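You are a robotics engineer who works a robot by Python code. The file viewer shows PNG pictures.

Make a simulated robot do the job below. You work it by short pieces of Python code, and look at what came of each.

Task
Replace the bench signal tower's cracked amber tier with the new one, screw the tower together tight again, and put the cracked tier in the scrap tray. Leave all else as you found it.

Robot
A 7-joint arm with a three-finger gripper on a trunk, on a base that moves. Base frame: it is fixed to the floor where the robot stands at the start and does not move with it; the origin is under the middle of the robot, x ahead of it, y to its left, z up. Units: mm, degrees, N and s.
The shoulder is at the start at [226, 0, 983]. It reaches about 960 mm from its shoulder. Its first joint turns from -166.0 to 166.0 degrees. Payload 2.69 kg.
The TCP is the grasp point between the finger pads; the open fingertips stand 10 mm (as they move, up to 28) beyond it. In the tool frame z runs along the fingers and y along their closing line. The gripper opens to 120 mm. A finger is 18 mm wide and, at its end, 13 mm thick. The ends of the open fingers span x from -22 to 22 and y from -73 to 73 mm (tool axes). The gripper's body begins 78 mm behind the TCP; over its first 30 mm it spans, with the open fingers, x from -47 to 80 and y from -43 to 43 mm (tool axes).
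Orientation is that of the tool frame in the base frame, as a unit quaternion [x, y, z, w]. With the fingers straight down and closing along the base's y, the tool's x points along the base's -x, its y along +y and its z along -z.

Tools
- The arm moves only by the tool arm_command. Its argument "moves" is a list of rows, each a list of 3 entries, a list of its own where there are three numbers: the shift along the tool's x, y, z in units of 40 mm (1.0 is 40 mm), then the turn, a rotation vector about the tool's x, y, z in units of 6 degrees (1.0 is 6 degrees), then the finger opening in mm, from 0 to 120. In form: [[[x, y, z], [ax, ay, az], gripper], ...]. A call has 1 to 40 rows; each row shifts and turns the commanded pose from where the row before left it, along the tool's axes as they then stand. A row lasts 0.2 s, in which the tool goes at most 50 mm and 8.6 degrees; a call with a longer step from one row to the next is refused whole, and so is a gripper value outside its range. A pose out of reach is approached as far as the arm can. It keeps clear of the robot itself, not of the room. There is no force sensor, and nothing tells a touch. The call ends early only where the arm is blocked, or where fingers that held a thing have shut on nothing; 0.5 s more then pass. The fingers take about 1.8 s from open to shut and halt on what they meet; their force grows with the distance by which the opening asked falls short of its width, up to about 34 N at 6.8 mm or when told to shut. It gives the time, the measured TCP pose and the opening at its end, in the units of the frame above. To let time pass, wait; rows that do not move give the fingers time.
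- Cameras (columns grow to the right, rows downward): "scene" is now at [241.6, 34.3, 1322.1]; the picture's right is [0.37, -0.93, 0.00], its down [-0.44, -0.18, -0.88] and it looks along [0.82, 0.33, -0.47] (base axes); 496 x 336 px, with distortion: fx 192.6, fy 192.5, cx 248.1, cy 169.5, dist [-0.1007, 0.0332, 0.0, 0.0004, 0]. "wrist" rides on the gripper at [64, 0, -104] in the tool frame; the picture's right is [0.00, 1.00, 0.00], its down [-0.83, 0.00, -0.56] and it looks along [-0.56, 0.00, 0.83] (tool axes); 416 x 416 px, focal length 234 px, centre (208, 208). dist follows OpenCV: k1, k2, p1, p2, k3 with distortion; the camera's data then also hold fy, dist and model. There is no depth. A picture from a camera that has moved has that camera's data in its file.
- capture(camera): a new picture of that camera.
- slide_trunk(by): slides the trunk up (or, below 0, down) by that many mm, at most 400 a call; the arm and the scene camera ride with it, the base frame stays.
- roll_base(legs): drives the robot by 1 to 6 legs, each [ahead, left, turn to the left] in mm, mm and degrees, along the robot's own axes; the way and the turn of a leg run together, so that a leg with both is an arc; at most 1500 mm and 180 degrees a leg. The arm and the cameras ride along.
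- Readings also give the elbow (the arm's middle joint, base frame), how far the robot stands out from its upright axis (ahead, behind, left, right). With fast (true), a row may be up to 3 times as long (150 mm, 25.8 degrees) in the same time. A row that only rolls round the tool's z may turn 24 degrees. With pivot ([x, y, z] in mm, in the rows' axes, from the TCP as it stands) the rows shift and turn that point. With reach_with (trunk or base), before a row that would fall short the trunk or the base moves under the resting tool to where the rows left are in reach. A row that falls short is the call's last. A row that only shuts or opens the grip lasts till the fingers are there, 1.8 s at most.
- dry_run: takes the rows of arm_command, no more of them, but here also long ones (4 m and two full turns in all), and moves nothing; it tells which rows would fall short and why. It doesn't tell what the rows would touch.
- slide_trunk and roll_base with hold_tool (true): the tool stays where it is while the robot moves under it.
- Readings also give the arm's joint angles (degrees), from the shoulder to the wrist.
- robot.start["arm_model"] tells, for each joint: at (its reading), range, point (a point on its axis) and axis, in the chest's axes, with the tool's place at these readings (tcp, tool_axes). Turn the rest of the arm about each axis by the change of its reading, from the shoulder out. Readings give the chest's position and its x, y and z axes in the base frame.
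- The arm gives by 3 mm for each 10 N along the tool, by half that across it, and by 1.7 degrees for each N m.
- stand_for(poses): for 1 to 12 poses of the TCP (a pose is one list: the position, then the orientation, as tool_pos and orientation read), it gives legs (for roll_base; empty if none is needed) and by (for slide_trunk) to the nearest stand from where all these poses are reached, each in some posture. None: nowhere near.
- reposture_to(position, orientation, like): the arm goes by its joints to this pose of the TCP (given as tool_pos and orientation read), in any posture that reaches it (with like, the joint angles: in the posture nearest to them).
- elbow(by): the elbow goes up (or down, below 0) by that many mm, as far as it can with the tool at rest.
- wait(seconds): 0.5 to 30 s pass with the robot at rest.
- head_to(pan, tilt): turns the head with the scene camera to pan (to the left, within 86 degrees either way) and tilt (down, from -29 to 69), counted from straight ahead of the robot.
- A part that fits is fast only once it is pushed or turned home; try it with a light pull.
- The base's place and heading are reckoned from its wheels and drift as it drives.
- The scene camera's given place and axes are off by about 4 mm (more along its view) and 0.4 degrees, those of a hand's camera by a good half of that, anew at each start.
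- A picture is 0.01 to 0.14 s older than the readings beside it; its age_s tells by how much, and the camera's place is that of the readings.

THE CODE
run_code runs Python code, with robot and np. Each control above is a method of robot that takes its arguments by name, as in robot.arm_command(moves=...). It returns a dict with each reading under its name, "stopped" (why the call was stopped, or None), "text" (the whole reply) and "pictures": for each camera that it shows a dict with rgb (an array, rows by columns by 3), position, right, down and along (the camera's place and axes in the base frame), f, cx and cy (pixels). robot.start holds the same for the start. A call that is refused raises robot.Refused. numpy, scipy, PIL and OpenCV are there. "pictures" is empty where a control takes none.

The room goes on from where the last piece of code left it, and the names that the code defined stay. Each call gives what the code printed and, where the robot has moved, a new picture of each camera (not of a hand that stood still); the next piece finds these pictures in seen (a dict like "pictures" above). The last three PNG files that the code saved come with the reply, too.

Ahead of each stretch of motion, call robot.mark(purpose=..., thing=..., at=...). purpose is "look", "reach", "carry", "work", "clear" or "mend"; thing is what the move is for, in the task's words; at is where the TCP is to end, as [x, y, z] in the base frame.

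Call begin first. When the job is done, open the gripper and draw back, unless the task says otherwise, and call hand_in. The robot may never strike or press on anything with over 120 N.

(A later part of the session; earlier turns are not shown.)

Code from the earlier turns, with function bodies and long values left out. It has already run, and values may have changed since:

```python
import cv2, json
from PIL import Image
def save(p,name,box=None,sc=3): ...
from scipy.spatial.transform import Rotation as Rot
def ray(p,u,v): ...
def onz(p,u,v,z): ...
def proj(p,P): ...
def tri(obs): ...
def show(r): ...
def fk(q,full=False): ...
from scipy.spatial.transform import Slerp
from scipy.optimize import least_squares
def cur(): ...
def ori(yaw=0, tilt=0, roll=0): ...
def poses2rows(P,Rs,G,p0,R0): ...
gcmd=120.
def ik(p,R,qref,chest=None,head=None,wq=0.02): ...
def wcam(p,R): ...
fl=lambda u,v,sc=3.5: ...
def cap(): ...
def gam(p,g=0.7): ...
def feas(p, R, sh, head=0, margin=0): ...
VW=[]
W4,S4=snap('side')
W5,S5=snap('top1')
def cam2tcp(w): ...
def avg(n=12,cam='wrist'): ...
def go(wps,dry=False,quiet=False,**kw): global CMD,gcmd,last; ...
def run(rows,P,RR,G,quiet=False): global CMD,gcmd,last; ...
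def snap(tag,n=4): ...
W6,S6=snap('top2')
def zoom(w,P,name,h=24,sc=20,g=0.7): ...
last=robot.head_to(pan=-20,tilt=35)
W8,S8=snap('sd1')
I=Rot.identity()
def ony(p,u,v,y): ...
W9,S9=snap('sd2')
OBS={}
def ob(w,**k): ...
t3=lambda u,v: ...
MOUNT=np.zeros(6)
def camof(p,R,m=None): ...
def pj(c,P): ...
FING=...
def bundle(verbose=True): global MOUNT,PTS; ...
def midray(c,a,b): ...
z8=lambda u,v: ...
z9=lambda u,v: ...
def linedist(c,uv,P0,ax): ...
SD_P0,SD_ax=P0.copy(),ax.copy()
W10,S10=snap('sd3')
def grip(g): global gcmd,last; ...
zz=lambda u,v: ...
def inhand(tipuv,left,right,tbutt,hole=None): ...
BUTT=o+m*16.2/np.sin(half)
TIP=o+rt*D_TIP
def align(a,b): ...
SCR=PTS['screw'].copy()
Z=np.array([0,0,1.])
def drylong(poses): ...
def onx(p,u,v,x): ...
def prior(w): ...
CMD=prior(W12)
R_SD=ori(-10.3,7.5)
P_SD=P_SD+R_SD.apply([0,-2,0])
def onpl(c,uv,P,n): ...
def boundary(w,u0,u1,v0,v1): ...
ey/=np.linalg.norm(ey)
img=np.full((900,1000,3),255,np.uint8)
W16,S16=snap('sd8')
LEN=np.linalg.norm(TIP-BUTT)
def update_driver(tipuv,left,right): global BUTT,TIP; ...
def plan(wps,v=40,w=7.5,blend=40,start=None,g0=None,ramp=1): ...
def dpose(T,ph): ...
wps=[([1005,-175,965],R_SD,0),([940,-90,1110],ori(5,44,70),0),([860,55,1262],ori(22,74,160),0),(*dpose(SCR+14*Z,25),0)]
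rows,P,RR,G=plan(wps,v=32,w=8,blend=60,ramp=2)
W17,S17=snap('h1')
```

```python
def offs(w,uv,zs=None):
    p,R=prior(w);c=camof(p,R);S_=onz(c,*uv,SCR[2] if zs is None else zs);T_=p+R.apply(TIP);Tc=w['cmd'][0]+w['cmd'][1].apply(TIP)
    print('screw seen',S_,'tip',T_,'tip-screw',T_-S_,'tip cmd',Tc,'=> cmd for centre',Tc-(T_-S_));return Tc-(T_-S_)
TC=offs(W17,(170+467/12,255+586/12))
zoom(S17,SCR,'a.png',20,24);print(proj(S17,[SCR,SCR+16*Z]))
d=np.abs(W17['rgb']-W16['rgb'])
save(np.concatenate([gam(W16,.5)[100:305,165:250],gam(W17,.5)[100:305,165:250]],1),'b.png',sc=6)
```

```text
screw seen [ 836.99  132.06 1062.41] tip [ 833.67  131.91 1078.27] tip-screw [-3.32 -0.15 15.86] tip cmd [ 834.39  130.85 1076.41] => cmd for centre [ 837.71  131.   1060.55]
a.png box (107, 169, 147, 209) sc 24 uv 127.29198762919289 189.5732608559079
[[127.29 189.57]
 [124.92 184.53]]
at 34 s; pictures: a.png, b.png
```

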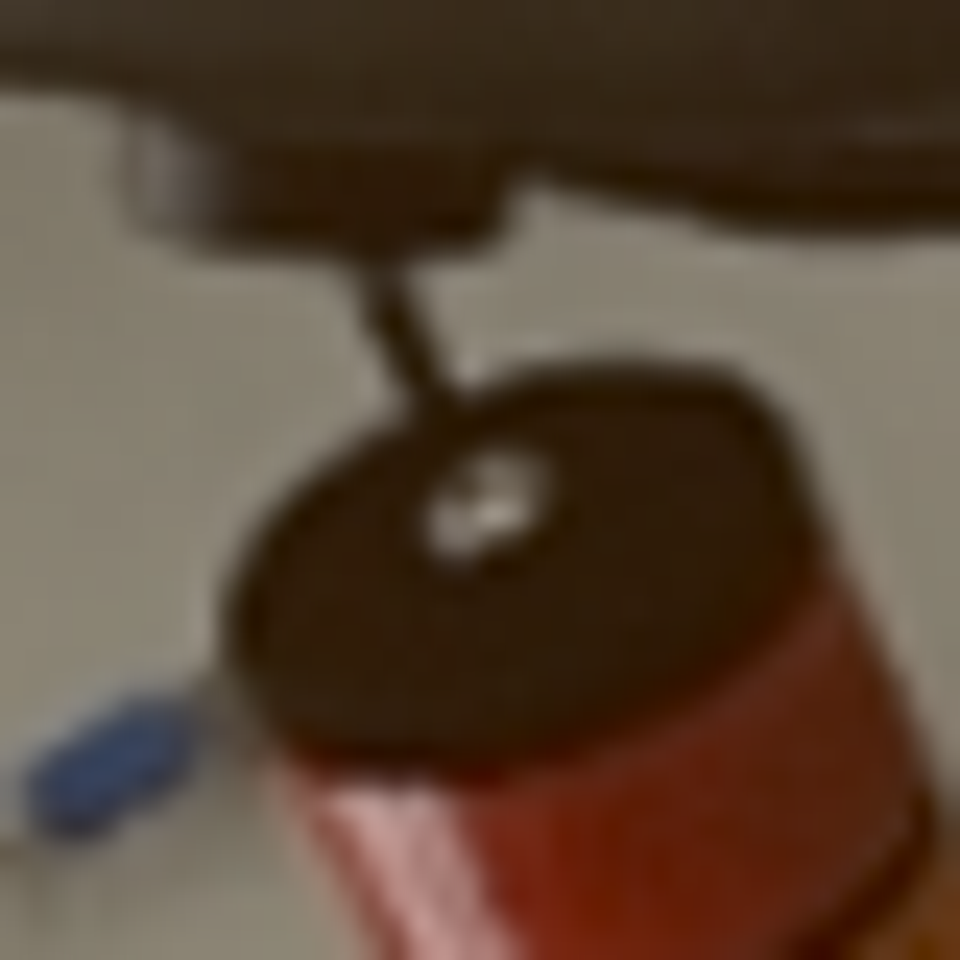

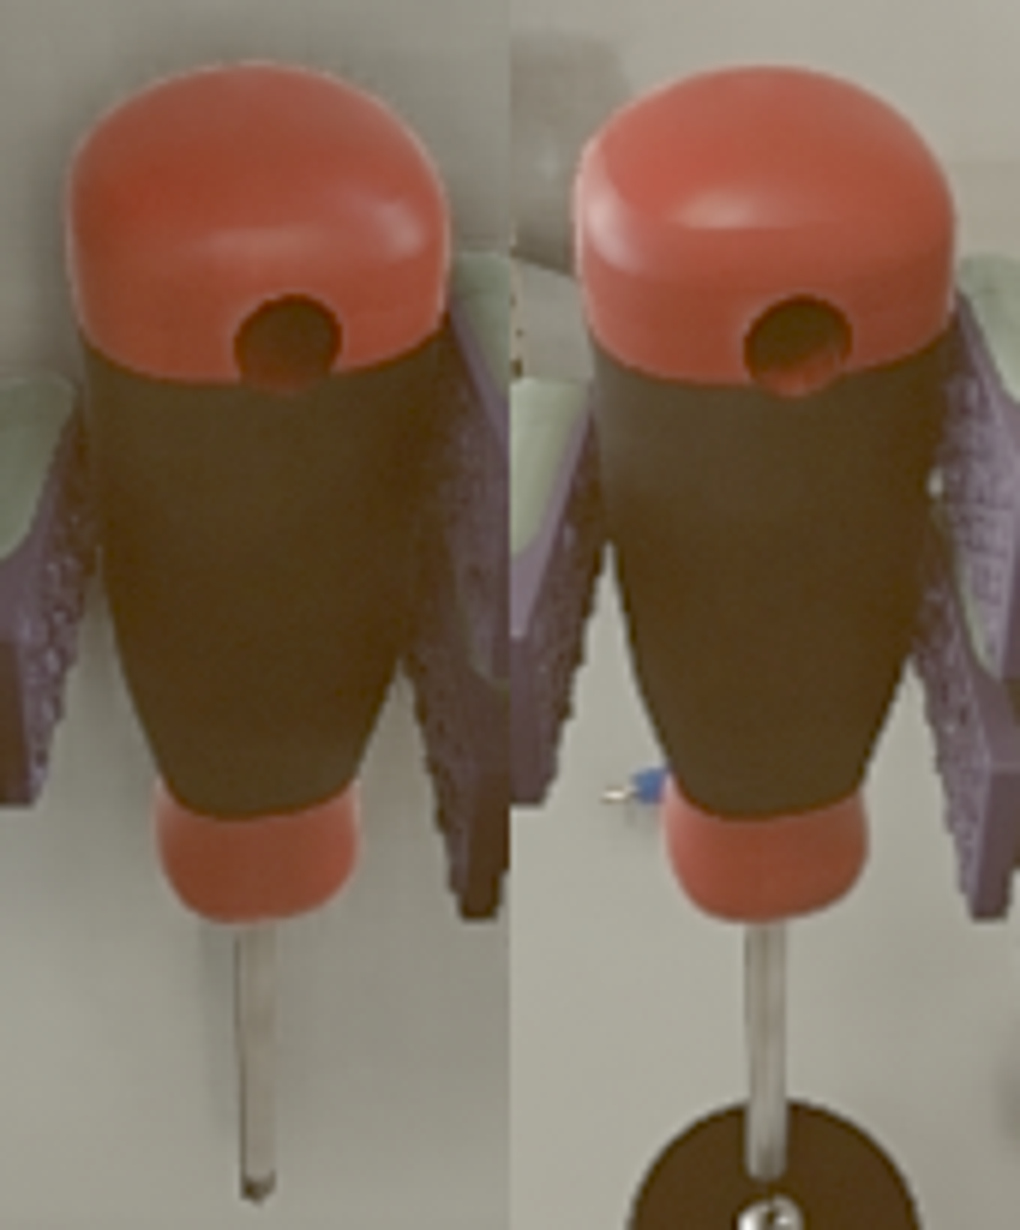

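```python
from scipy.ndimage import map_coordinates
def edgepts(w,c,C,rad,angs,span=5,minc=12,ch=None):
    im=w['rgb'].astype(float);im=im.mean(2) if ch is None else im@np.array(ch,float);out=[]
    for a in np.radians(angs):
        e=np.array([np.cos(a),np.sin(a),0]);t=np.array([-np.sin(a),np.cos(a),0]);uv=pj(c,C+rad*e)[0];tt=pj(c,C+rad*e+.1*t)[0]-uv
        n=np.array([tt[1],-tt[0]]);n/=np.linalg.norm(n)
        if n@(pj(c,C+(rad+.1)*e)[0]-uv)<0:n=-n
        ss=np.arange(-span,span+.01,.1);pts=uv+ss[:,None]*n
        if pts.min()<1 or pts.max()>415 or pts[:,1].max()>310: continue
        val=map_coordinates(im,[pts[:,1]-.5,pts[:,0]-.5],order=3);g=np.gradient(val,.1);i=np.argmax(g)
        if g[i]>minc and 2<i<len(ss)-3: out.append(pts[i])
    return np.array(out)
ob(W17,screw=(170+467/12,255+586/12))
c17=camof(*prior(W17));CAPC=SCR-4*Z
RIM={'top1':edgepts(W5,W5['c'],CAPC,28,np.arange(-140,40,10)),'top2':edgepts(W6,W6['c'],CAPC,28,np.r_[np.arange(-200,-115,10),np.arange(-85,30,10)],span=8),
 'side':edgepts(W4,W4['c'],CAPC,28,np.arange(-110,60,15),span=3),'h1':edgepts(W17,c17,CAPC+[2,1,0],28,np.r_[np.arange(-65,10,10),np.arange(45,120,10)],span=3)}
ims=[]
for w in (W4,W5,W6,W17):
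    im=cv2.resize(gam(w).astype(np.uint8),None,fx=2,fy=2,interpolation=cv2.INTER_CUBIC)
    for uv in RIM[w['tag']]: cv2.circle(im,(int(uv[0]*2),int(uv[1]*2)),1,(0,255,0),-1)
    ims.append(im[:660,100:600])
Image.fromarray(np.concatenate(ims,1)).save('a.png')
def bundle(verbose=True):
    global MOUNT,PTS,CAPH,CAPR
    V=[w for w in VW if w['tag'] in OBS]
    names=sorted({n for t in OBS for n in OBS[t] if sum(n in OBS[u] for u in OBS)>1})
    X0=[tri([(w,*OBS[w['tag']][n]) for w in V if n in OBS[w['tag']]])[0] for n in names]
    x0=np.r_[np.zeros(8),4,28,np.zeros(6*len(V)),np.ravel(X0)];pr=[prior(w) for w in V]
    def un(x):
        m=x[:6];D=x[10:10+6*len(V)].reshape(-1,6);X=dict(zip(names,x[10+6*len(V):].reshape(-1,3)))
        return m,D,X,[(p+d[:3],Rot.from_rotvec(np.radians(d[3:]))*R) for (p,R),d in zip(pr,D)]
    def f(x):
        m,D,X,poses=un(x);res=[m[:3]/2,m[3:]/.25,(D[:,:3]/.6).ravel(),(D[:,3:]/.13).ravel(),[x[6]/.7,x[7]/.7]]
        for w,(p,R) in zip(V,poses):
            c=camof(p,R,m)
            for n,uv in OBS[w['tag']].items():
                if n in X: res.append((pj(c,X[n])[0]-uv)/.35)
            if w['tag'] in RIM:
                uv=(RIM[w['tag']]-208)/c['f'];rr=uv[:,:1]*c['right']+uv[:,1:]*c['down']+c['along'];C=X['screw']-x[8]*Z
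                t=(C[2]-c['position'][2])/rr[:,2];Pp=c['position']+rr*t[:,None]
                res.append((np.linalg.norm(Pp-C,axis=1)-x[9])/(t/234)/(.5 if w['tag']!='side' else 1.2))
        c=camof([0,0,0],I,m)
        for u,v,xx,sg,_ in FING: res.append((pj(c,[xx,sg*(60+x[6]),10+x[7]])[0]-[u/3,v/3])/1.0)
        return np.concatenate(res)
    so=least_squares(f,x0,loss='soft_l1',f_scale=2);m,D,X,poses=un(so.x);MOUNT=m;PTS=X;CAPH,CAPR=so.x[8:10]
    sd=np.sqrt(np.diag(np.linalg.inv(so.jac.T@so.jac)))
    print('mount',m,'sd',sd[:6],'fing',so.x[6:8],'cap',so.x[8:10],'cost',so.cost)
    for w,d,ps in zip(V,D,poses):
        w['pose']=ps;w['c']=camof(*ps)
        if verbose: print(w['tag'],d,{n:np.round(pj(w['c'],X[n])[0]-uv,1).tolist() for n,uv in OBS[w['tag']].items() if n in X})
    for n,s_ in zip(names,sd[10+6*len(V):].reshape(-1,3)): print(n,X[n],s_)
bundle()
```

```text
mount [ 3.05  0.12 -3.52 -0.   -0.06 -0.25] sd [0.47 0.44 0.76 0.13 0.11 0.11] fing [ 0.2  -0.46] cap [ 4.48 28.53] cost 19.306778785030232
side [-0.    0.03  0.1   0.01  0.01  0.01] {'A': [0.0, -0.0], 'B': [-0.1, 0.0], 'C': [0.0, -0.0], 'screw': [-0.0, 0.8], 'new': [-0.0, 0.0], 'sq': [0.1, -0.0], 'tip': [0.1, 0.2], 'BR': [-0.1, -0.1], 'sq1': [0.1, -0.0]}
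top1 [ 0.68  0.17  0.1   0.01 -0.01 -0.04] {'A': [-0.0, 0.0], 'B': [0.1, -0.0], 'C': [-0.0, 0.0], 'screw': [-0.1, -0.2], 'new': [-0.0, 0.1], 'hole': [-0.1, 0.0], 'sq1': [0.0, -0.2]}
top2 [ 0.13  0.03  0.02 -0.03  0.01  0.15] {'screw': [0.6, -0.2], 'new': [-0.0, -0.1], 'sq': [-0.0, 0.1], 'hole': [0.3, -0.2], 'sq1': [0.0, 0.2]}
sd1 [-0.28 -0.15 -0.22  0.01  0.08  0.03] {'hole': [-0.1, 0.1], 'tip': [0.1, -0.3], 'BR': [-0.0, 0.0]}
sd2 [-0.18 -0.01  0.3  -0.04 -0.1   0.01] {'hole': [-0.0, -0.1], 'tip': [0.1, 0.1], 'BR': [-0.1, 0.2]}
sd3 [ 0.09  0.02 -0.14  0.02  0.06 -0.03] {'hole': [0.0, 0.0], 'tip': [-0.2, 0.0], 'BR': [0.1, -0.2]}
h1 [-0.37 -0.07 -0.16 -0.01  0.05  0.  ] {'screw': [0.0, 0.5]}
A [803.88 175.45 868.06] [0.83 0.68 1.75]
B [789.52 100.76 868.26] [0.76 0.78 1.72]
BR [1249.06 -314.14  856.67] [3.34 1.56 1.96]
C [878.3  161.11 868.55] [1.11 0.67 1.88]
hole [1013.43 -213.77  890.25] [0.83 0.54 1.13]
new [777.44 -20.28 898.93] [0.63 1.   1.35]
screw [ 834.53  131.05 1063.81] [0.53 0.42 0.82]
sq [862.39  14.19 867.37] [0.8  1.   1.69]
sq1 [873.81  -8.49 867.09] [0.8  1.11 1.75]
tip [1199.77 -245.71  865.1 ] [2.35 0.82 1.55]
at 34 s; pictures: a.png
```

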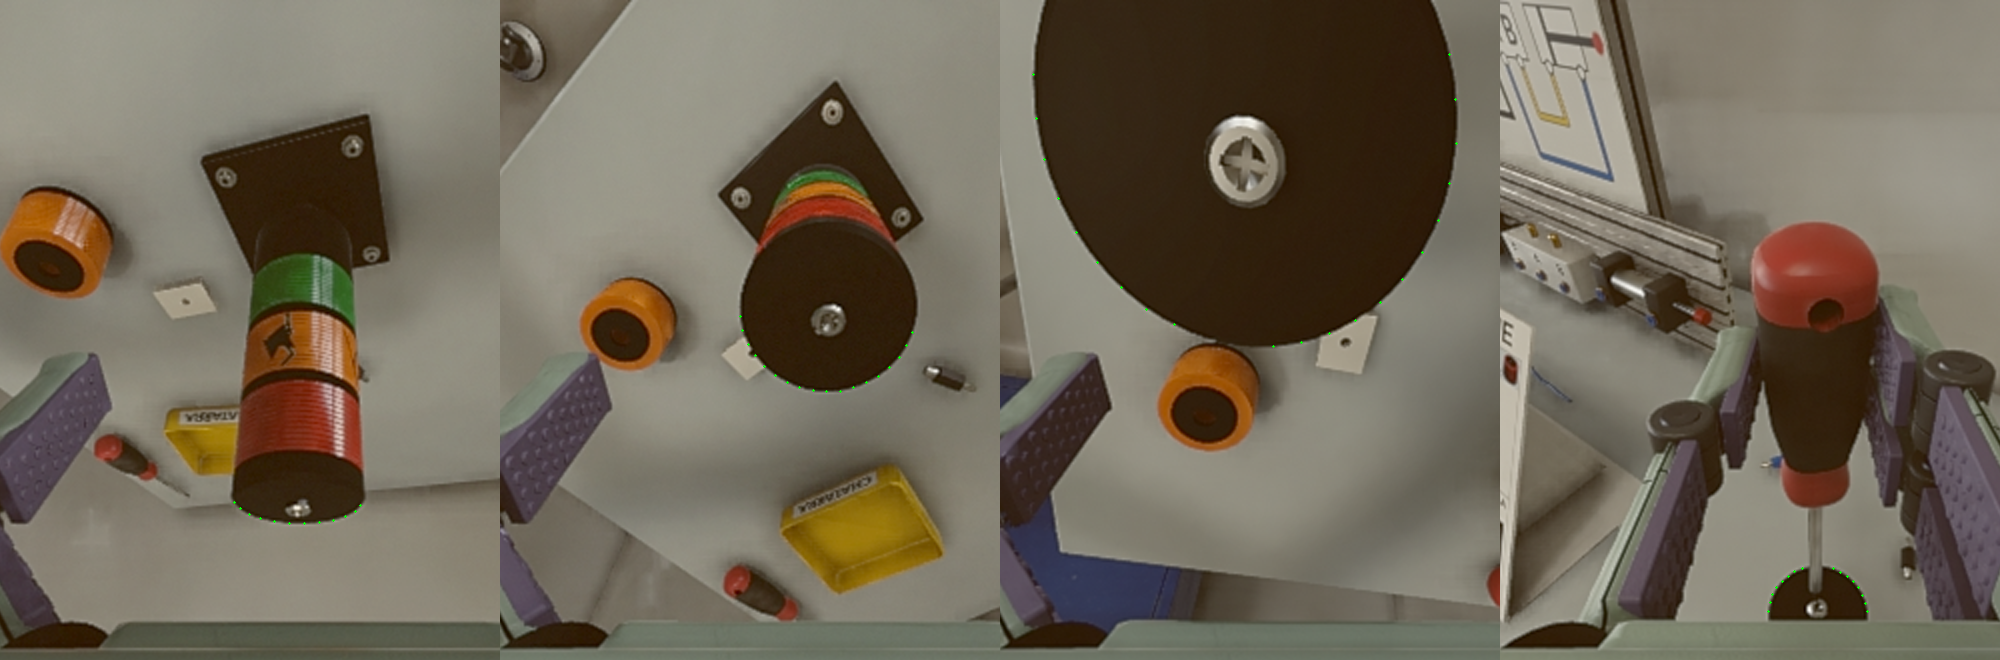

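```python
SCR=PTS['screw'].copy();LEN=194.0
update_driver((207.8,300.1),zz(341,383),zz(661,383))
p,R=W17['pose'];dT=p+R.apply(TIP)-(CMD[0]+CMD[1].apply(TIP));print('tip true',p+R.apply(TIP),'true-cmd',dT)
CMD=(CMD[0]+dT,CMD[1])
def capfit(w,guess=None,angs=None,span=3,zfix=True):
    # place of the cap's centre as this picture sees it (by its rim)
    p,R=prior(w);c=camof(p,R);C=(SCR-CAPH*Z) if guess is None else np.array(guess,float)
    hd=np.degrees(np.arctan2(*(C-c['position'])[1::-1]))
    for it in range(2):
        E=edgepts(w,c,C,CAPR,hd+(np.r_[np.arange(-90,-15,5),np.arange(20,95,5)] if angs is None else angs),span=span)
        def f(x):
            Pp=np.array([onz(c,u,v,x[2]) for u,v in E]);return np.r_[np.linalg.norm(Pp-x,axis=1)-CAPR,(x[2]-C[2])*(10 if zfix else .01)]
        C=least_squares(f,C,loss='soft_l1',f_scale=.4).x
    return C,p,R
def tipcheck(w):
    C,p,R=capfit(w);T_=p+R.apply(TIP);print('tip-screw',T_-(C+CAPH*Z),'cap seen',C,'tcp-cmd',p-w['cmd'][0],np.degrees((R*w['cmd'][1].inv()).as_rotvec()))
robot.mark(purpose="reach",thing="screw of the signal tower",at=dpose(SCR,25)[0].tolist())
go([(*dpose(SCR+1*Z,25),0)],v=6)
W18,S18=snap('h2');tipcheck(W18)
save(gam(W18),'a.png',(178,270,238,320),16)
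```

```text
BUTT [30.58  0.38 12.05] TIP [-159.85    0.88   49.09] alpha 78.99093219429051
tip true [ 832.47  131.51 1079.09] true-cmd [-1.22  0.96  1.68]
rows 4 cmd [ 818.33  124.   1231.1 ] err [1.87 0.   0.1 ] [ 0.07  0.19 -0.25] grip 33.1 q [63.3, 100.4, -42.2, 138.3, -113.9, 69.8, 63.4] t 35.2
  elbow [575.9, -300.5, 1124.8] chest [296.5, 1.1, 1036.5]
h2 cam-cmd [ 1.59  0.25 -1.85] [-0.17 -0.03 -0.2 ]
tip-screw [ 0.06 -0.37  0.11] cap seen [ 835.33  131.53 1059.33] tcp-cmd [ 1.41 -0.05 -0.84] [ 0.08  0.2  -0.22]
at 35 s; pictures: scene, wrist, a.png
```

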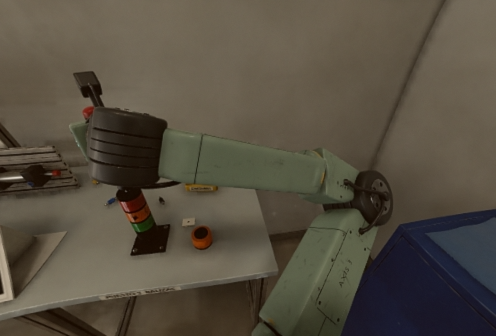

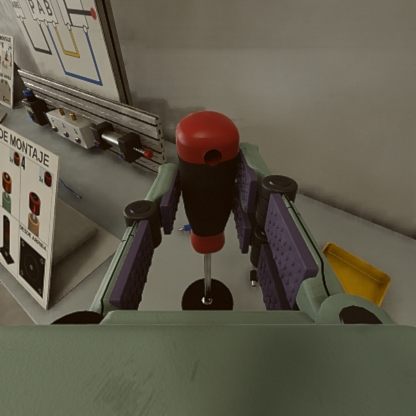

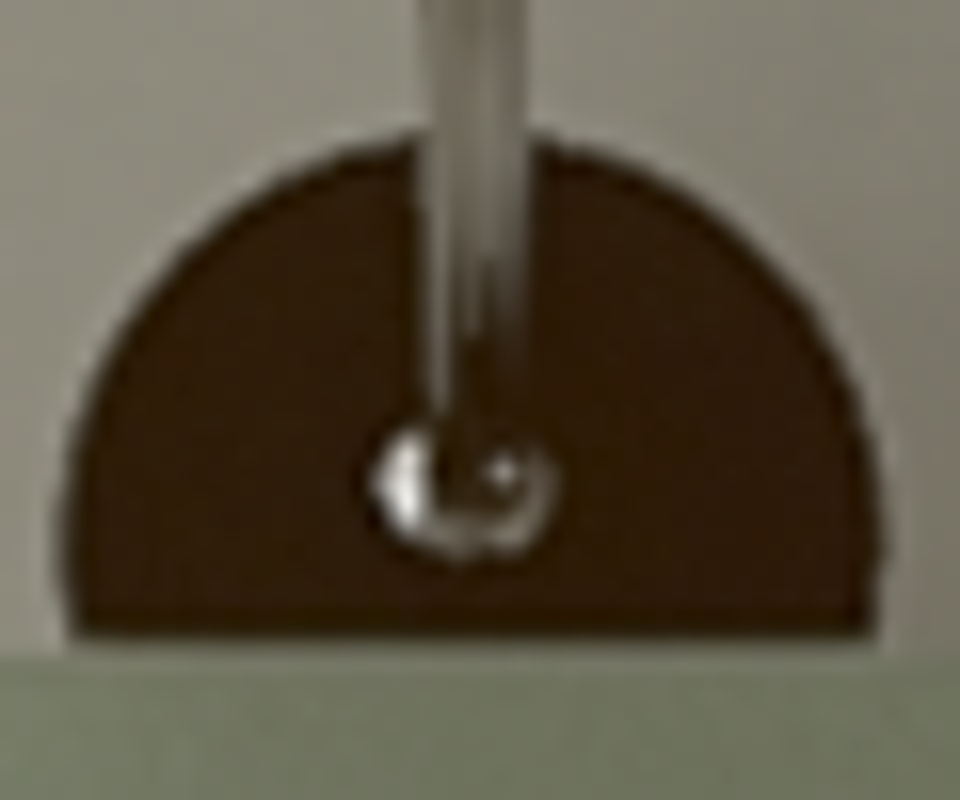

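```python
def stroke(T,ph0,ph1,step=7.5,pre=[],post=[],dz=0,ramp=1):
    tot=abs(ph1-ph0)/step;n=1
    while True:
        k=np.arange(n);wt=np.minimum(1,np.minimum(k+1,n-k)/(ramp+1))
        if wt.sum()>=tot-1e-6: break
        n+=1
    fs=np.cumsum(wt)/wt.sum()
    ps=list(pre)+[dpose(np.array(T)+dz*f*Z,ph0+(ph1-ph0)*f) for f in fs]+list(post)
    P=[a[0] for a in ps];RR=[a[1] for a in ps];G=[0]*len(P)
    return run(poses2rows(P,RR,G,*CMD),P,RR,G,quiet=True)
def look_driver(tag,ref=None):
    w,sc=snap(tag);tipcheck(w)
    save(gam(w),'a.png',(178,270,238,320),14)
    save(np.concatenate([gam(ref or W18,.5)[100:312,160:255],gam(w,.5)[100:312,160:255]],1),'b.png',sc=5);return w
robot.mark(purpose="work",thing="screw of the signal tower",at=dpose(SCR-4*Z,130)[0].tolist())
stroke(SCR-3.5*Z,25,45,step=5,pre=[dpose(SCR-1.5*Z,25),dpose(SCR-3.5*Z,25)])
W19=look_driver('u1')
```

```text
rows 7 cmd [ 821.72  118.88 1226.6 ] err [-1.22 -0.98  3.5 ] [ 0.77 -0.57 -0.13] grip 33.1 q [64.3, 87.2, -41.6, 132.5, -95.9, 55.9, 33.2] t 37.0
u1 cam-cmd [-1.43 -1.07  4.16] [ 0.5  -0.7  -0.09]
tip-screw [0.02 0.15 0.13] cap seen [ 834.86  131.96 1059.33] tcp-cmd [-1.04 -0.91  3.36] [ 0.69 -0.47 -0.11]
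at 37 s; pictures: scene, wrist, a.png, b.png
```

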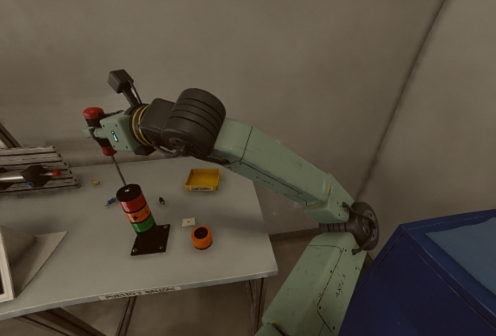

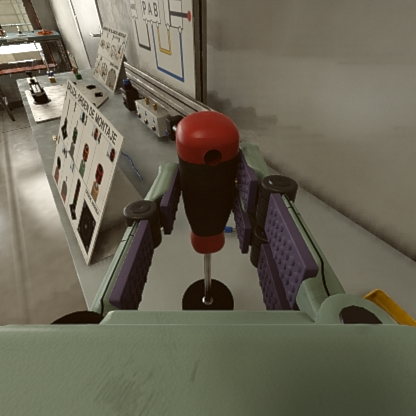

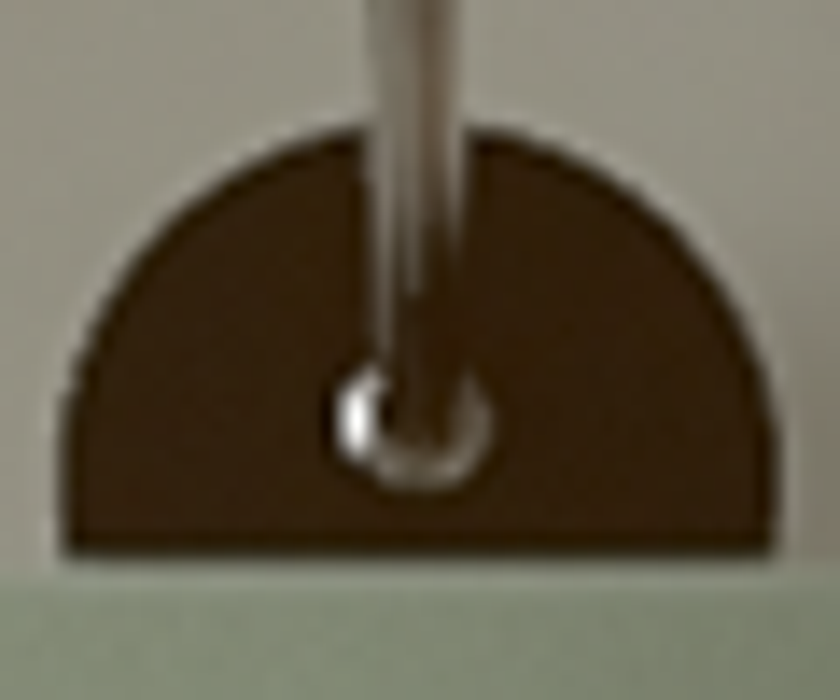

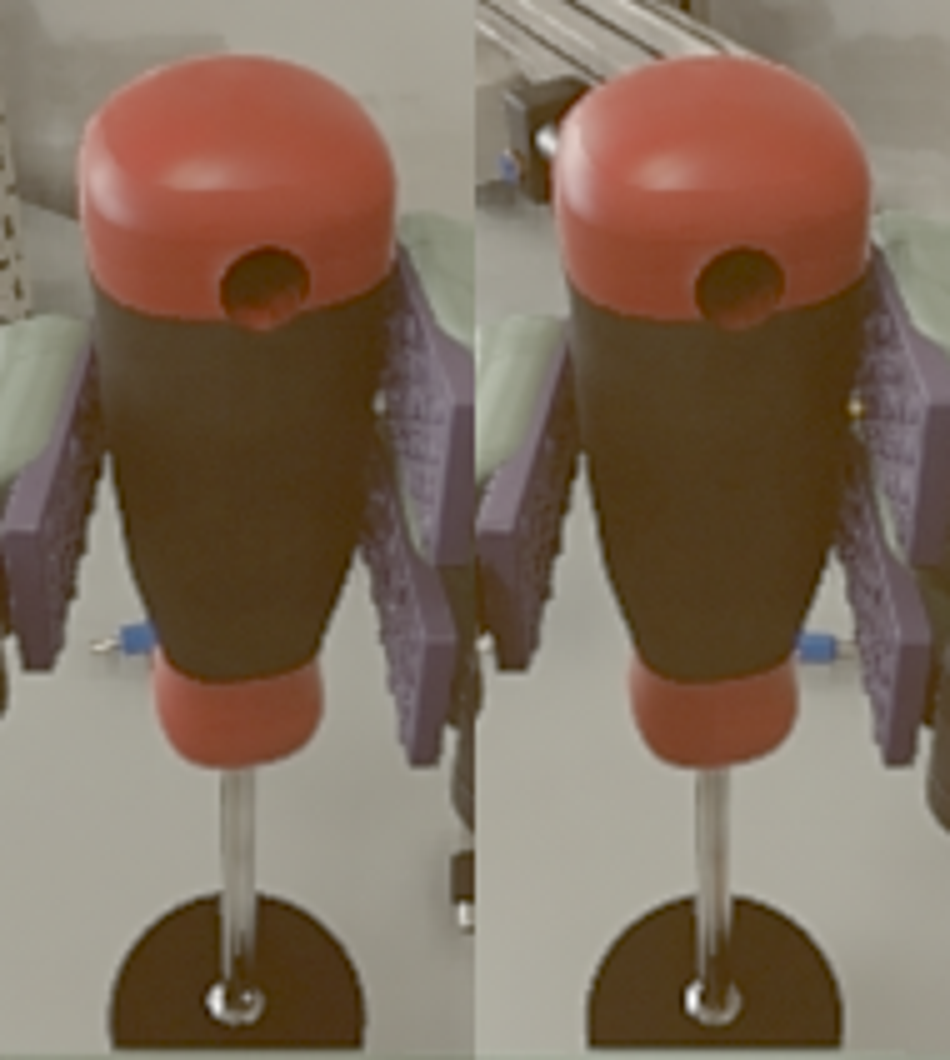

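```python
stroke(SCR-3*Z,45,85,step=6)
print(last['elbow'])
W20=look_driver('u2')
```

```text
rows 8 cmd [ 832.54  113.49 1227.1 ] err [-0.54 -1.19  3.1 ] [ 0.32  0.02 -0.31] grip 33.1 q [48.1, 76.2, -36.0, 105.5, -55.2, 72.3, -20.2] t 39.0
[649.1, -250.9, 977.1]
u2 cam-cmd [-1.3  -1.63  1.95] [ 0.32 -0.21 -0.27]
tip-screw [-0.37 -1.17 -0.73] cap seen [ 834.21  131.92 1059.33] tcp-cmd [-0.75 -1.17  2.17] [ 0.3   0.01 -0.29]
at 39 s; pictures: scene, wrist, a.png, b.png
```

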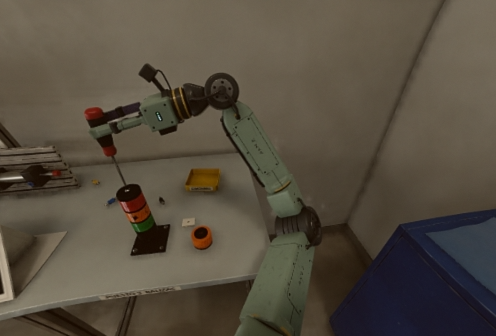

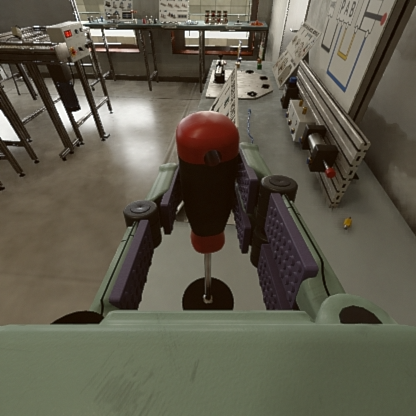

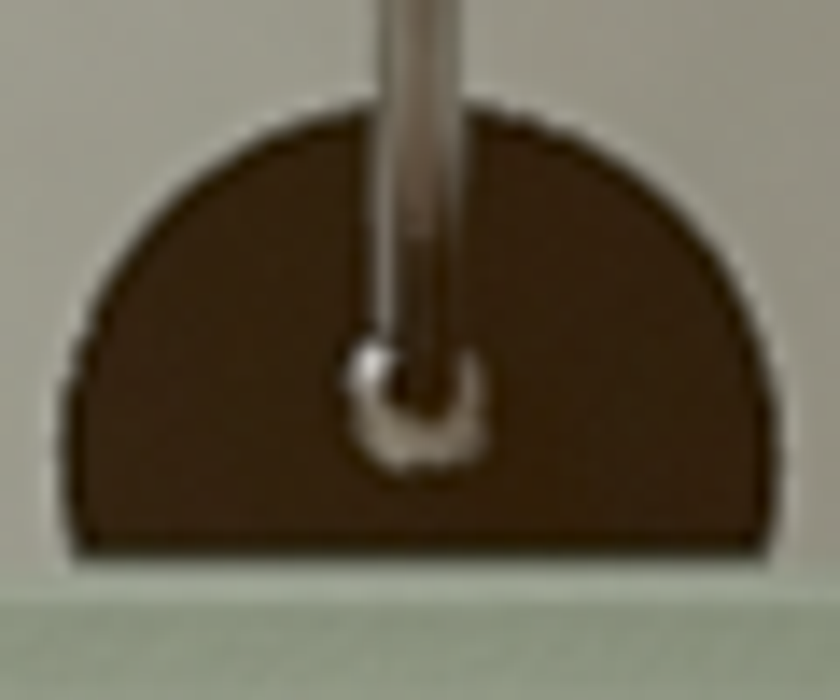

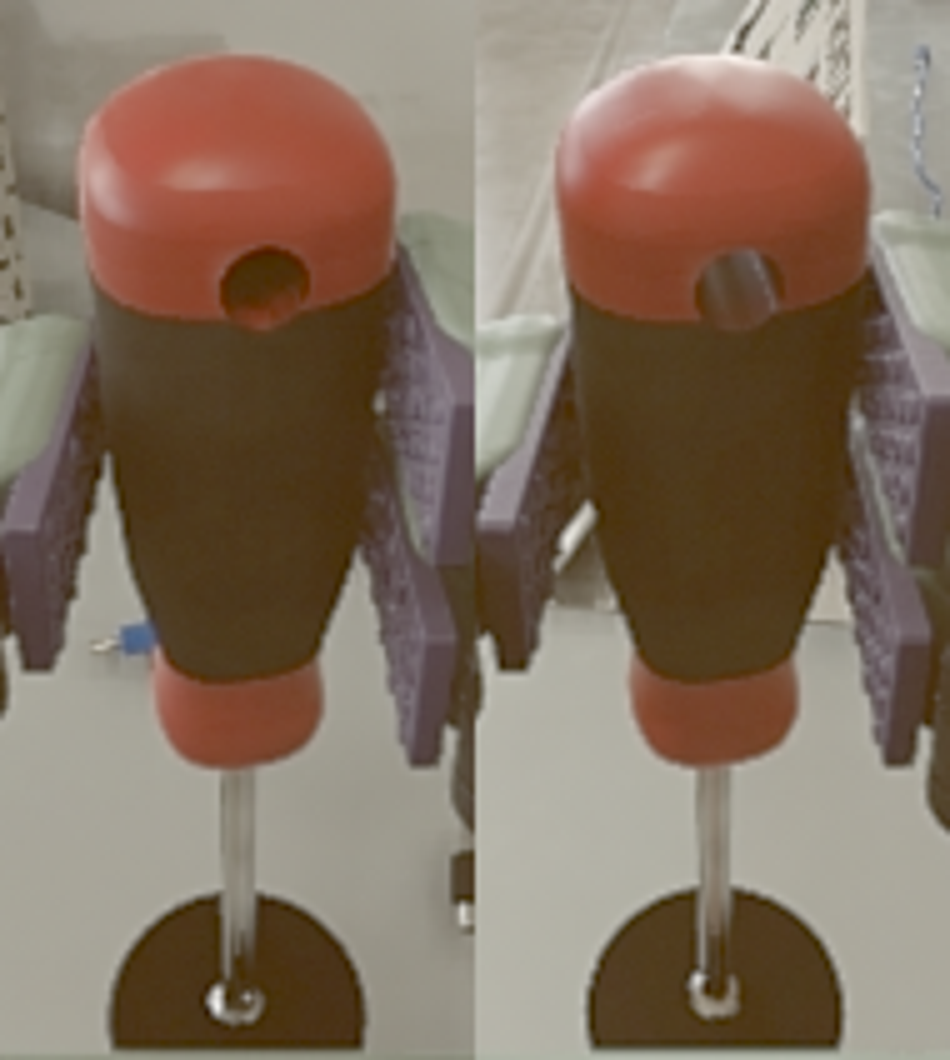

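```python
last=robot.elbow(by=170);show(last);p,R=cur();print(p-CMD[0],np.degrees((R*CMD[1].inv()).as_rotvec()))
W21=look_driver('u3',W20)
```

```text
{'stopped': None, 'clock': 40.5, 'tool_pos': [832.6, 113.8, 1229.1], 'orientation': [0.565, 0.517, 0.472, -0.436], 'grip_width': 33.1, 'joint angles': [70.5, 104.1, -64.8, 105.2, -9.3, 52.3, -55.1], 'elbow': [540.0, -316.4, 1137.8], 'trunk travel left (down, up)': [-613.0, 0.0], 'robot x, y, heading': [171.8, 2.1, 0.3], 'stands out': [700.0, 306.0, 306.0, 384.0], 'chest position': [296.4, 1.2, 1035.6], 'head pan, tilt': [-20.0, 35.1]}
[0.06 0.31 2.  ] [1.01 0.03 0.14]
u3 cam-cmd [0.45 0.92 0.51] [ 0.87 -0.15  0.22]
tip-screw [ 0.43  2.78 -1.15] cap seen [ 834.14  131.61 1059.33] tcp-cmd [0.28 0.56 1.54] [0.96 0.06 0.18]
at 40 s; pictures: scene, wrist, a.png, b.png
```

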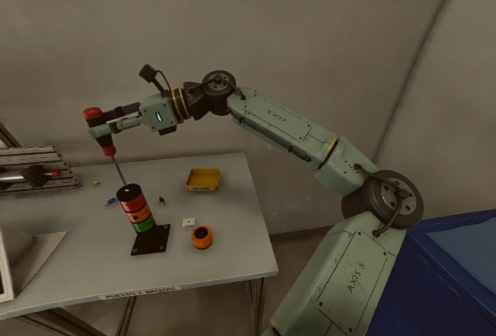

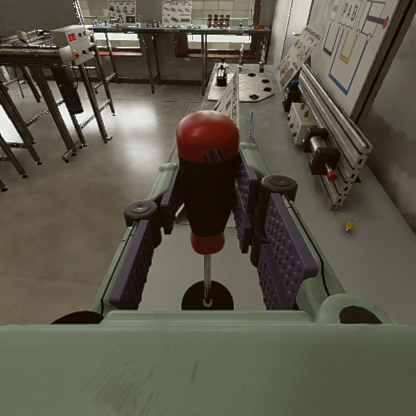

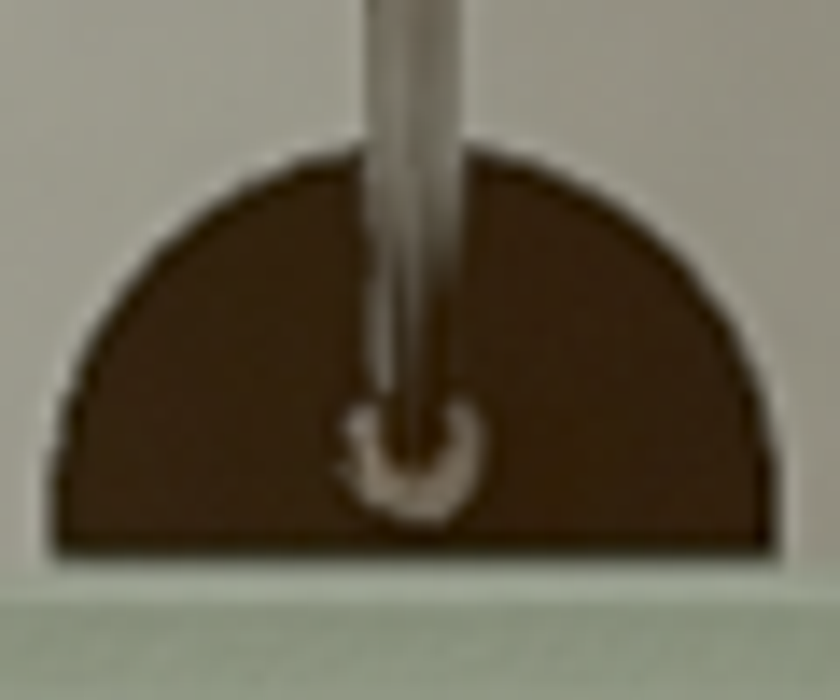

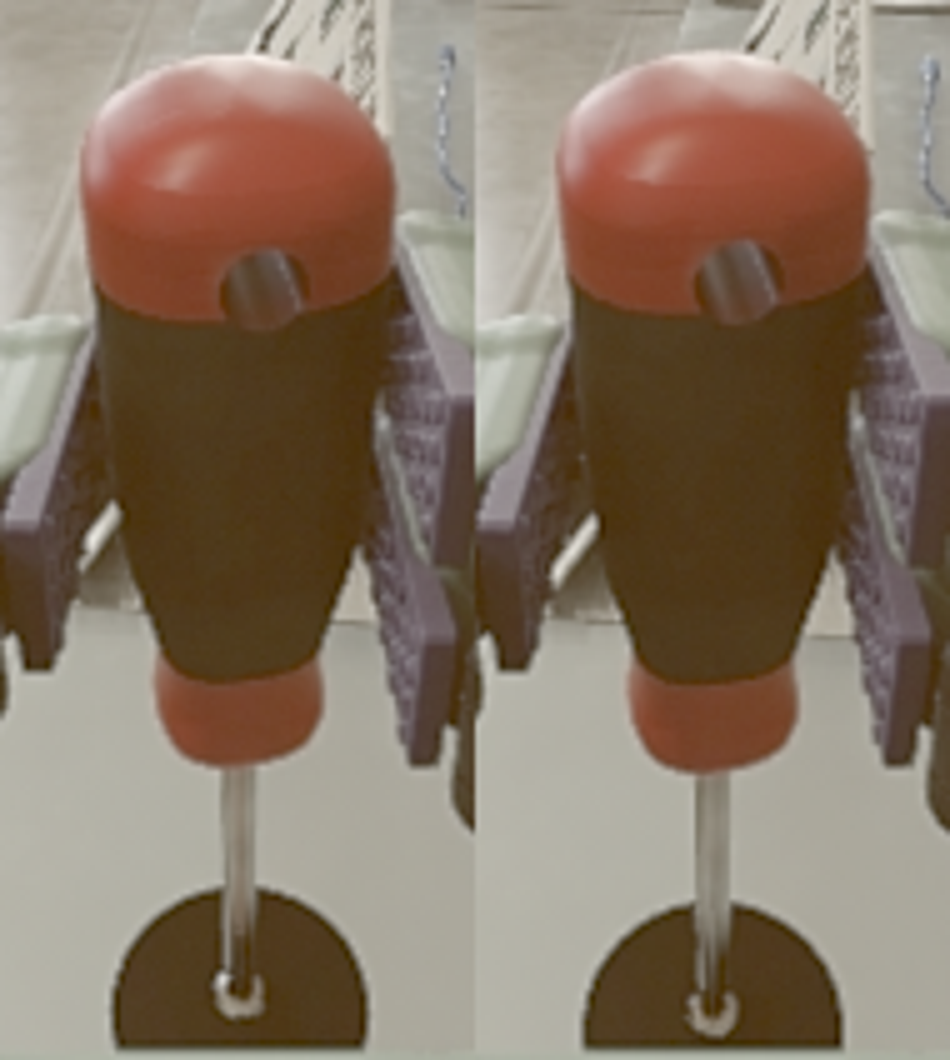

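```python
CMD=prior(W21);p,R=CMD
TIP_old=TIP.copy()
TIP=R.inv().apply(SCR+[0,0,-1.0]-p);BUTT=BUTT+[0.6,0,0.6];LEN=np.linalg.norm(TIP-BUTT);print(TIP_old,TIP,LEN,pj(camof([0,0,0],I),TIP))
a,B=dpose(SCR-1*Z,85);print(a-p,np.degrees((B*R.inv()).as_rotvec()))
stroke(SCR-2.5*Z,85,130,step=6,pre=[dpose(SCR-2.5*Z,85)])
print(last['elbow'])
W22=look_driver('u4',W21)
```

```text
[-159.85    0.88   49.09] [-160.29    1.13   45.79] 194.31311173268506 [[208.03 303.04]]
[-0.33 -0.67 -0.07] [ 0.23 -0.09 -0.18]
rows 10 cmd [ 845.58  117.12 1227.06] err [-0.28 -2.22  2.34] [-0.6  -0.49 -0.27] grip 33.1 q [37.9, 101.1, -67.2, 64.5, -4.4, 104.1, -66.1] t 42.9
[691.0, -190.1, 1115.5]
u4 cam-cmd [-0.62 -1.38  2.12] [-0.38 -0.54 -0.23]
tip-screw [ 2.4  -4.19 -0.36] cap seen [ 833.42  131.9  1059.33] tcp-cmd [ 0.03 -1.8   2.34] [-0.55 -0.41 -0.3 ]
at 43 s; pictures: scene, wrist, a.png, b.png
```

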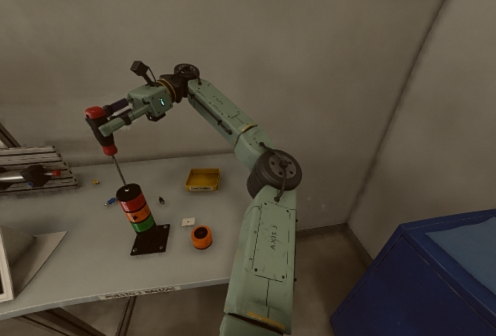

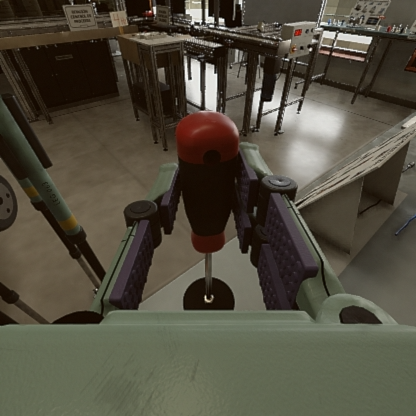

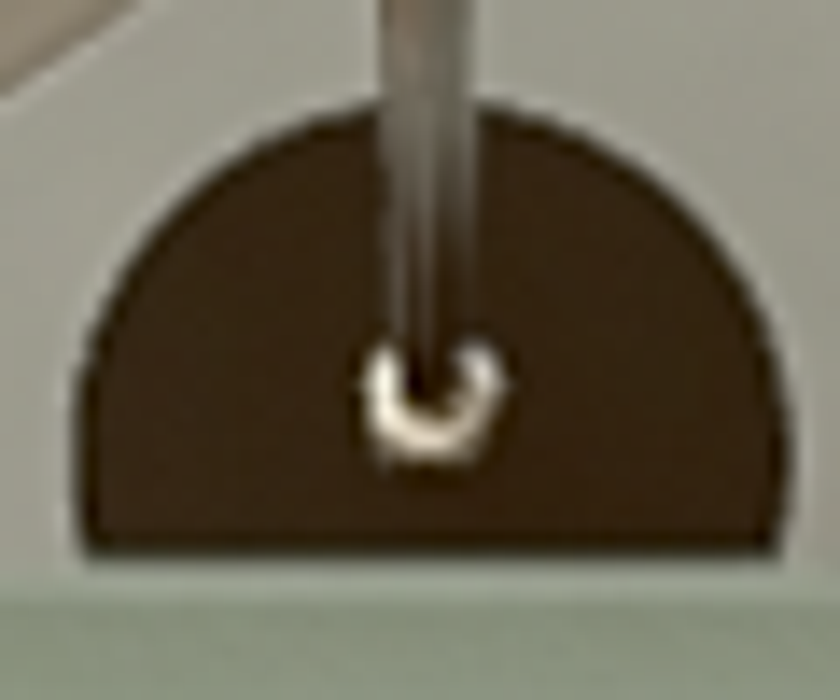

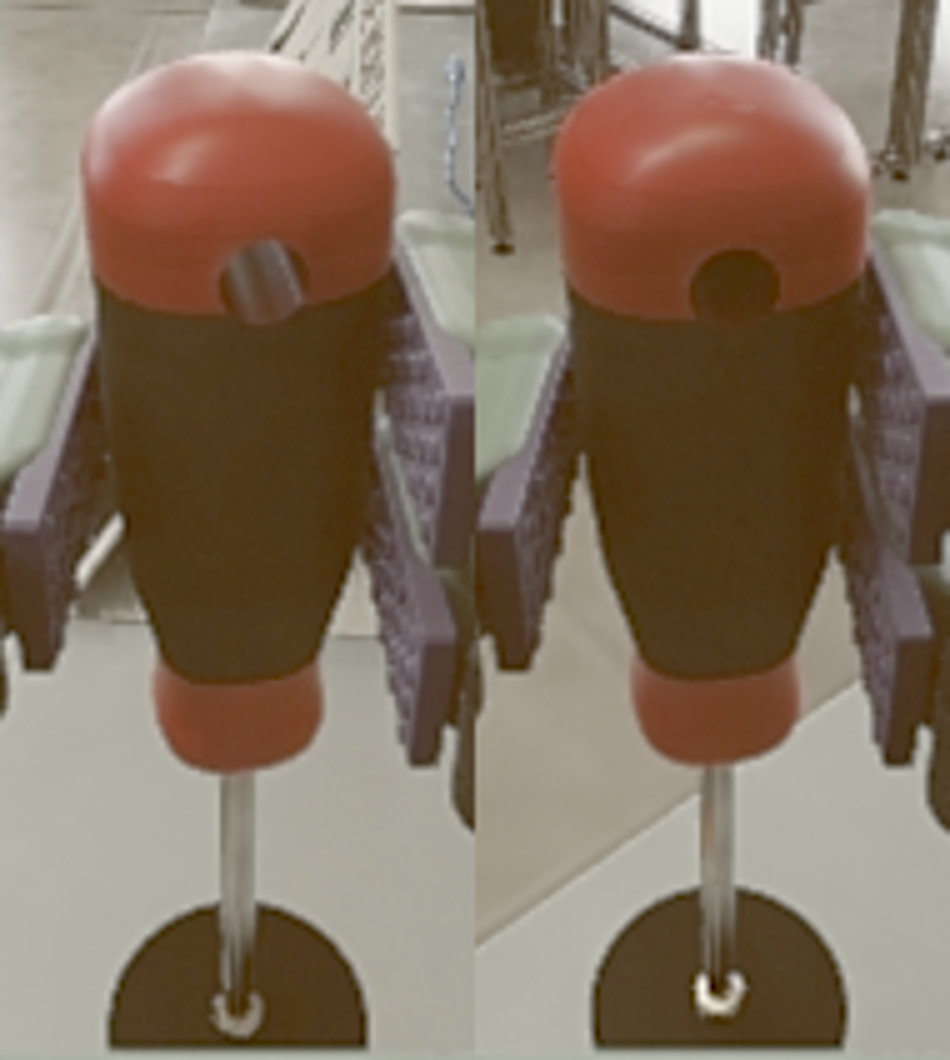

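```python
po,Ro=W20['cmd'];pr_,Rr=prior(W21);pf,Rf=CMD
alt=(po+Ro.apply(Rr.inv().apply(pf-pr_)),Ro*Rr.inv()*Rf);p,R=prior(W22)
print('vs old chain',p-alt[0],np.degrees((R*alt[1].inv()).as_rotvec()))
CMD=alt;TIP=TIP_old.copy();BUTT=BUTT-[0.6,0,0.6];LEN=np.linalg.norm(TIP-BUTT)
print(CMD[0]+CMD[1].apply(TIP)-SCR)
stroke(SCR+7*Z,130,37,step=8,pre=[dpose(SCR+1*Z,130),dpose(SCR+7*Z,130)])
print(last['elbow'])
W23=look_driver('u5',W22)
```

```text
vs old chain [ 0.3  -1.18  3.91] [ 0.41 -0.35 -0.11]
[-2.36 -0.97 -4.47]
rows 15 cmd [ 820.15  120.78 1237.1 ] err [-0.55 -0.78 -2.1 ] [-0.02  0.14  0.  ] grip 33.1 q [73.1, 101.1, -45.0, 134.4, -99.9, 48.7, 48.5] t 47.2
[520.7, -326.7, 1127.6]
u5 cam-cmd [ 0.63 -0.05 -0.95] [-0.28 -0.16 -0.01]
tip-screw [-0.09 -1.06  5.45] cap seen [ 834.34  131.6  1059.33] tcp-cmd [ 0.18 -0.29 -1.49] [-0.08  0.16  0.01]
at 47 s; pictures: scene, wrist, a.png, b.png
```

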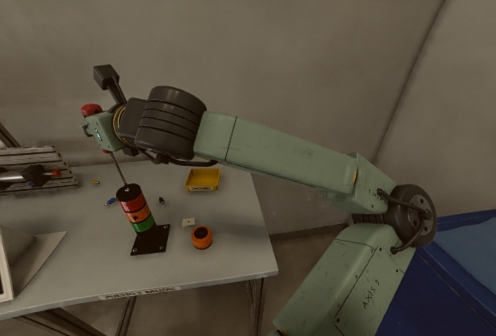

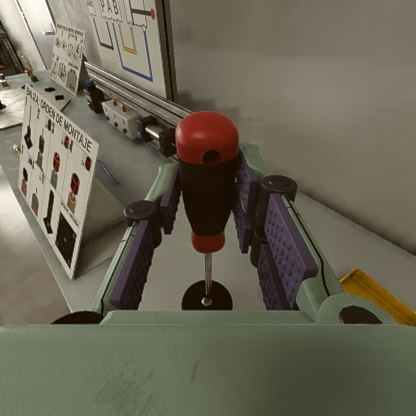

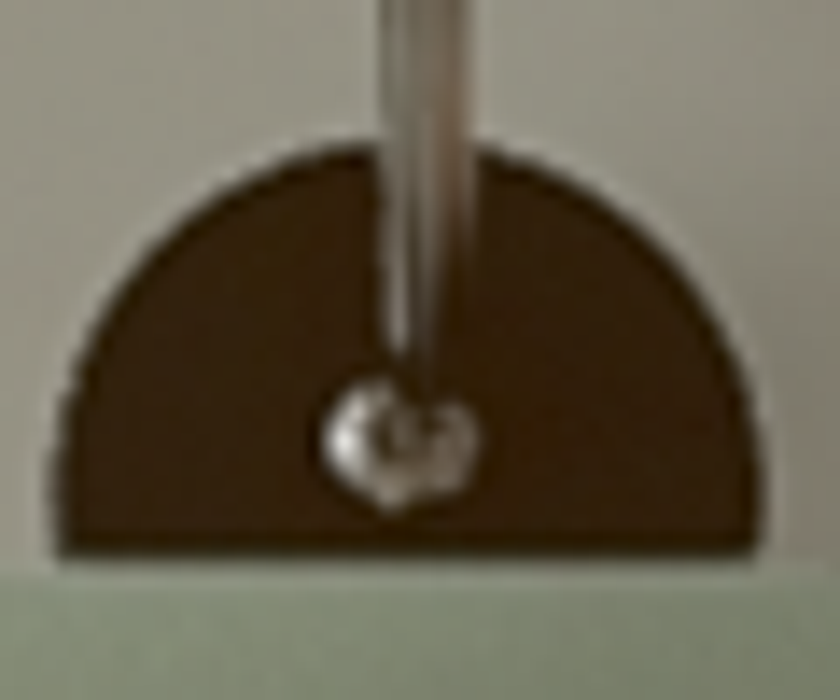

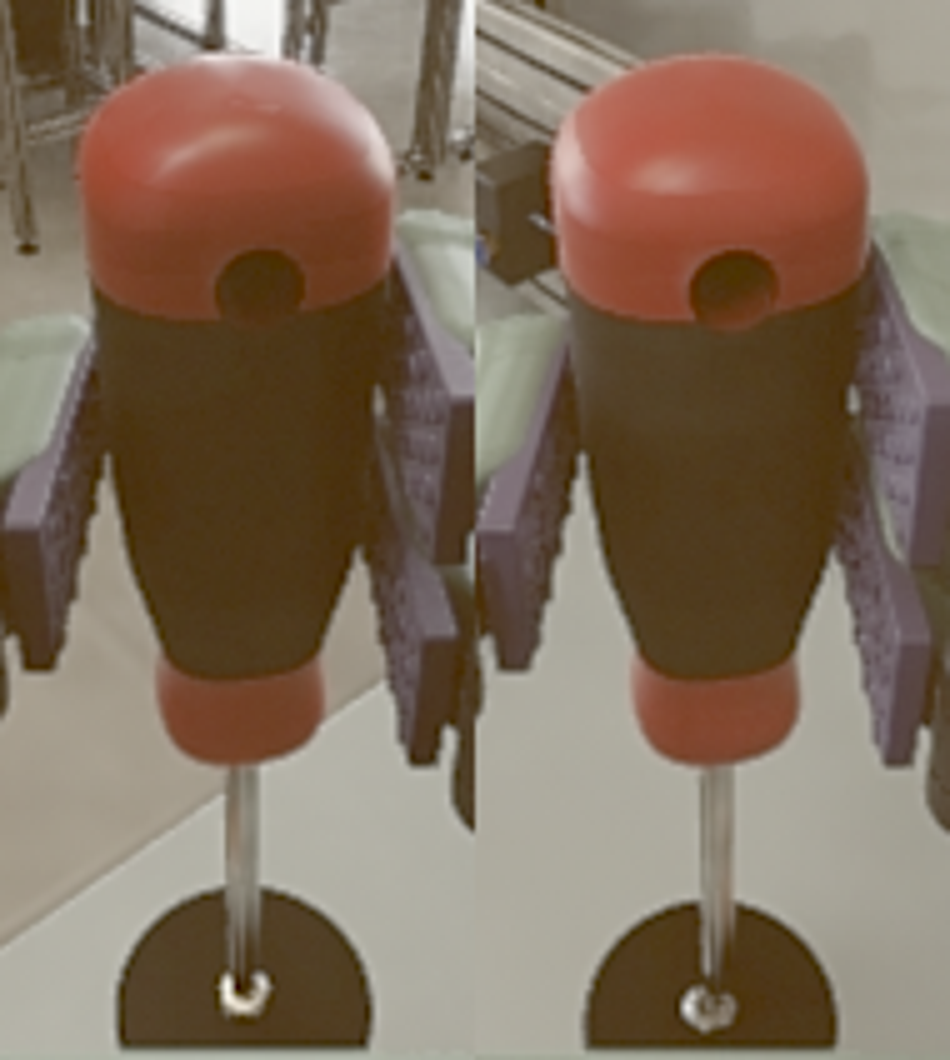

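```python
TIP=TIP+[0,0.85,0.3];BUTT=BUTT+[0,-0.2,0]
C,p,R=capfit(W23);dT=(p+R.apply(TIP)-(C+CAPH*Z))-(CMD[0]+CMD[1].apply(TIP)-SCR);print(dT)
CMD=(CMD[0]+dT,CMD[1])
stroke(SCR-3.2*Z,37,92,step=8,pre=[dpose(SCR+2*Z,37),dpose(SCR-1*Z,37),dpose(SCR-3.2*Z,37)])
print(last['elbow'])
W24=look_driver('u6',W23)
```

```text
[-0.09 -1.06 -1.55]
rows 11 cmd [ 834.75  113.34 1226.99] err [-0.55 -3.34  3.51] [ 0.32 -0.15 -0.07] grip 33.1 q [48.2, 79.6, -39.7, 99.1, -45.6, 74.6, -28.9] t 50.0
[652.9, -250.0, 996.9]
u6 cam-cmd [-1.23 -1.62  3.58] [ 0.39 -0.39 -0.09]
tip-screw [ 0.04 -2.17  0.46] cap seen [ 834.34  131.79 1059.33] tcp-cmd [-0.41 -2.34  3.56] [ 0.31 -0.08 -0.12]
at 50 s; pictures: scene, wrist, a.png, b.png
```

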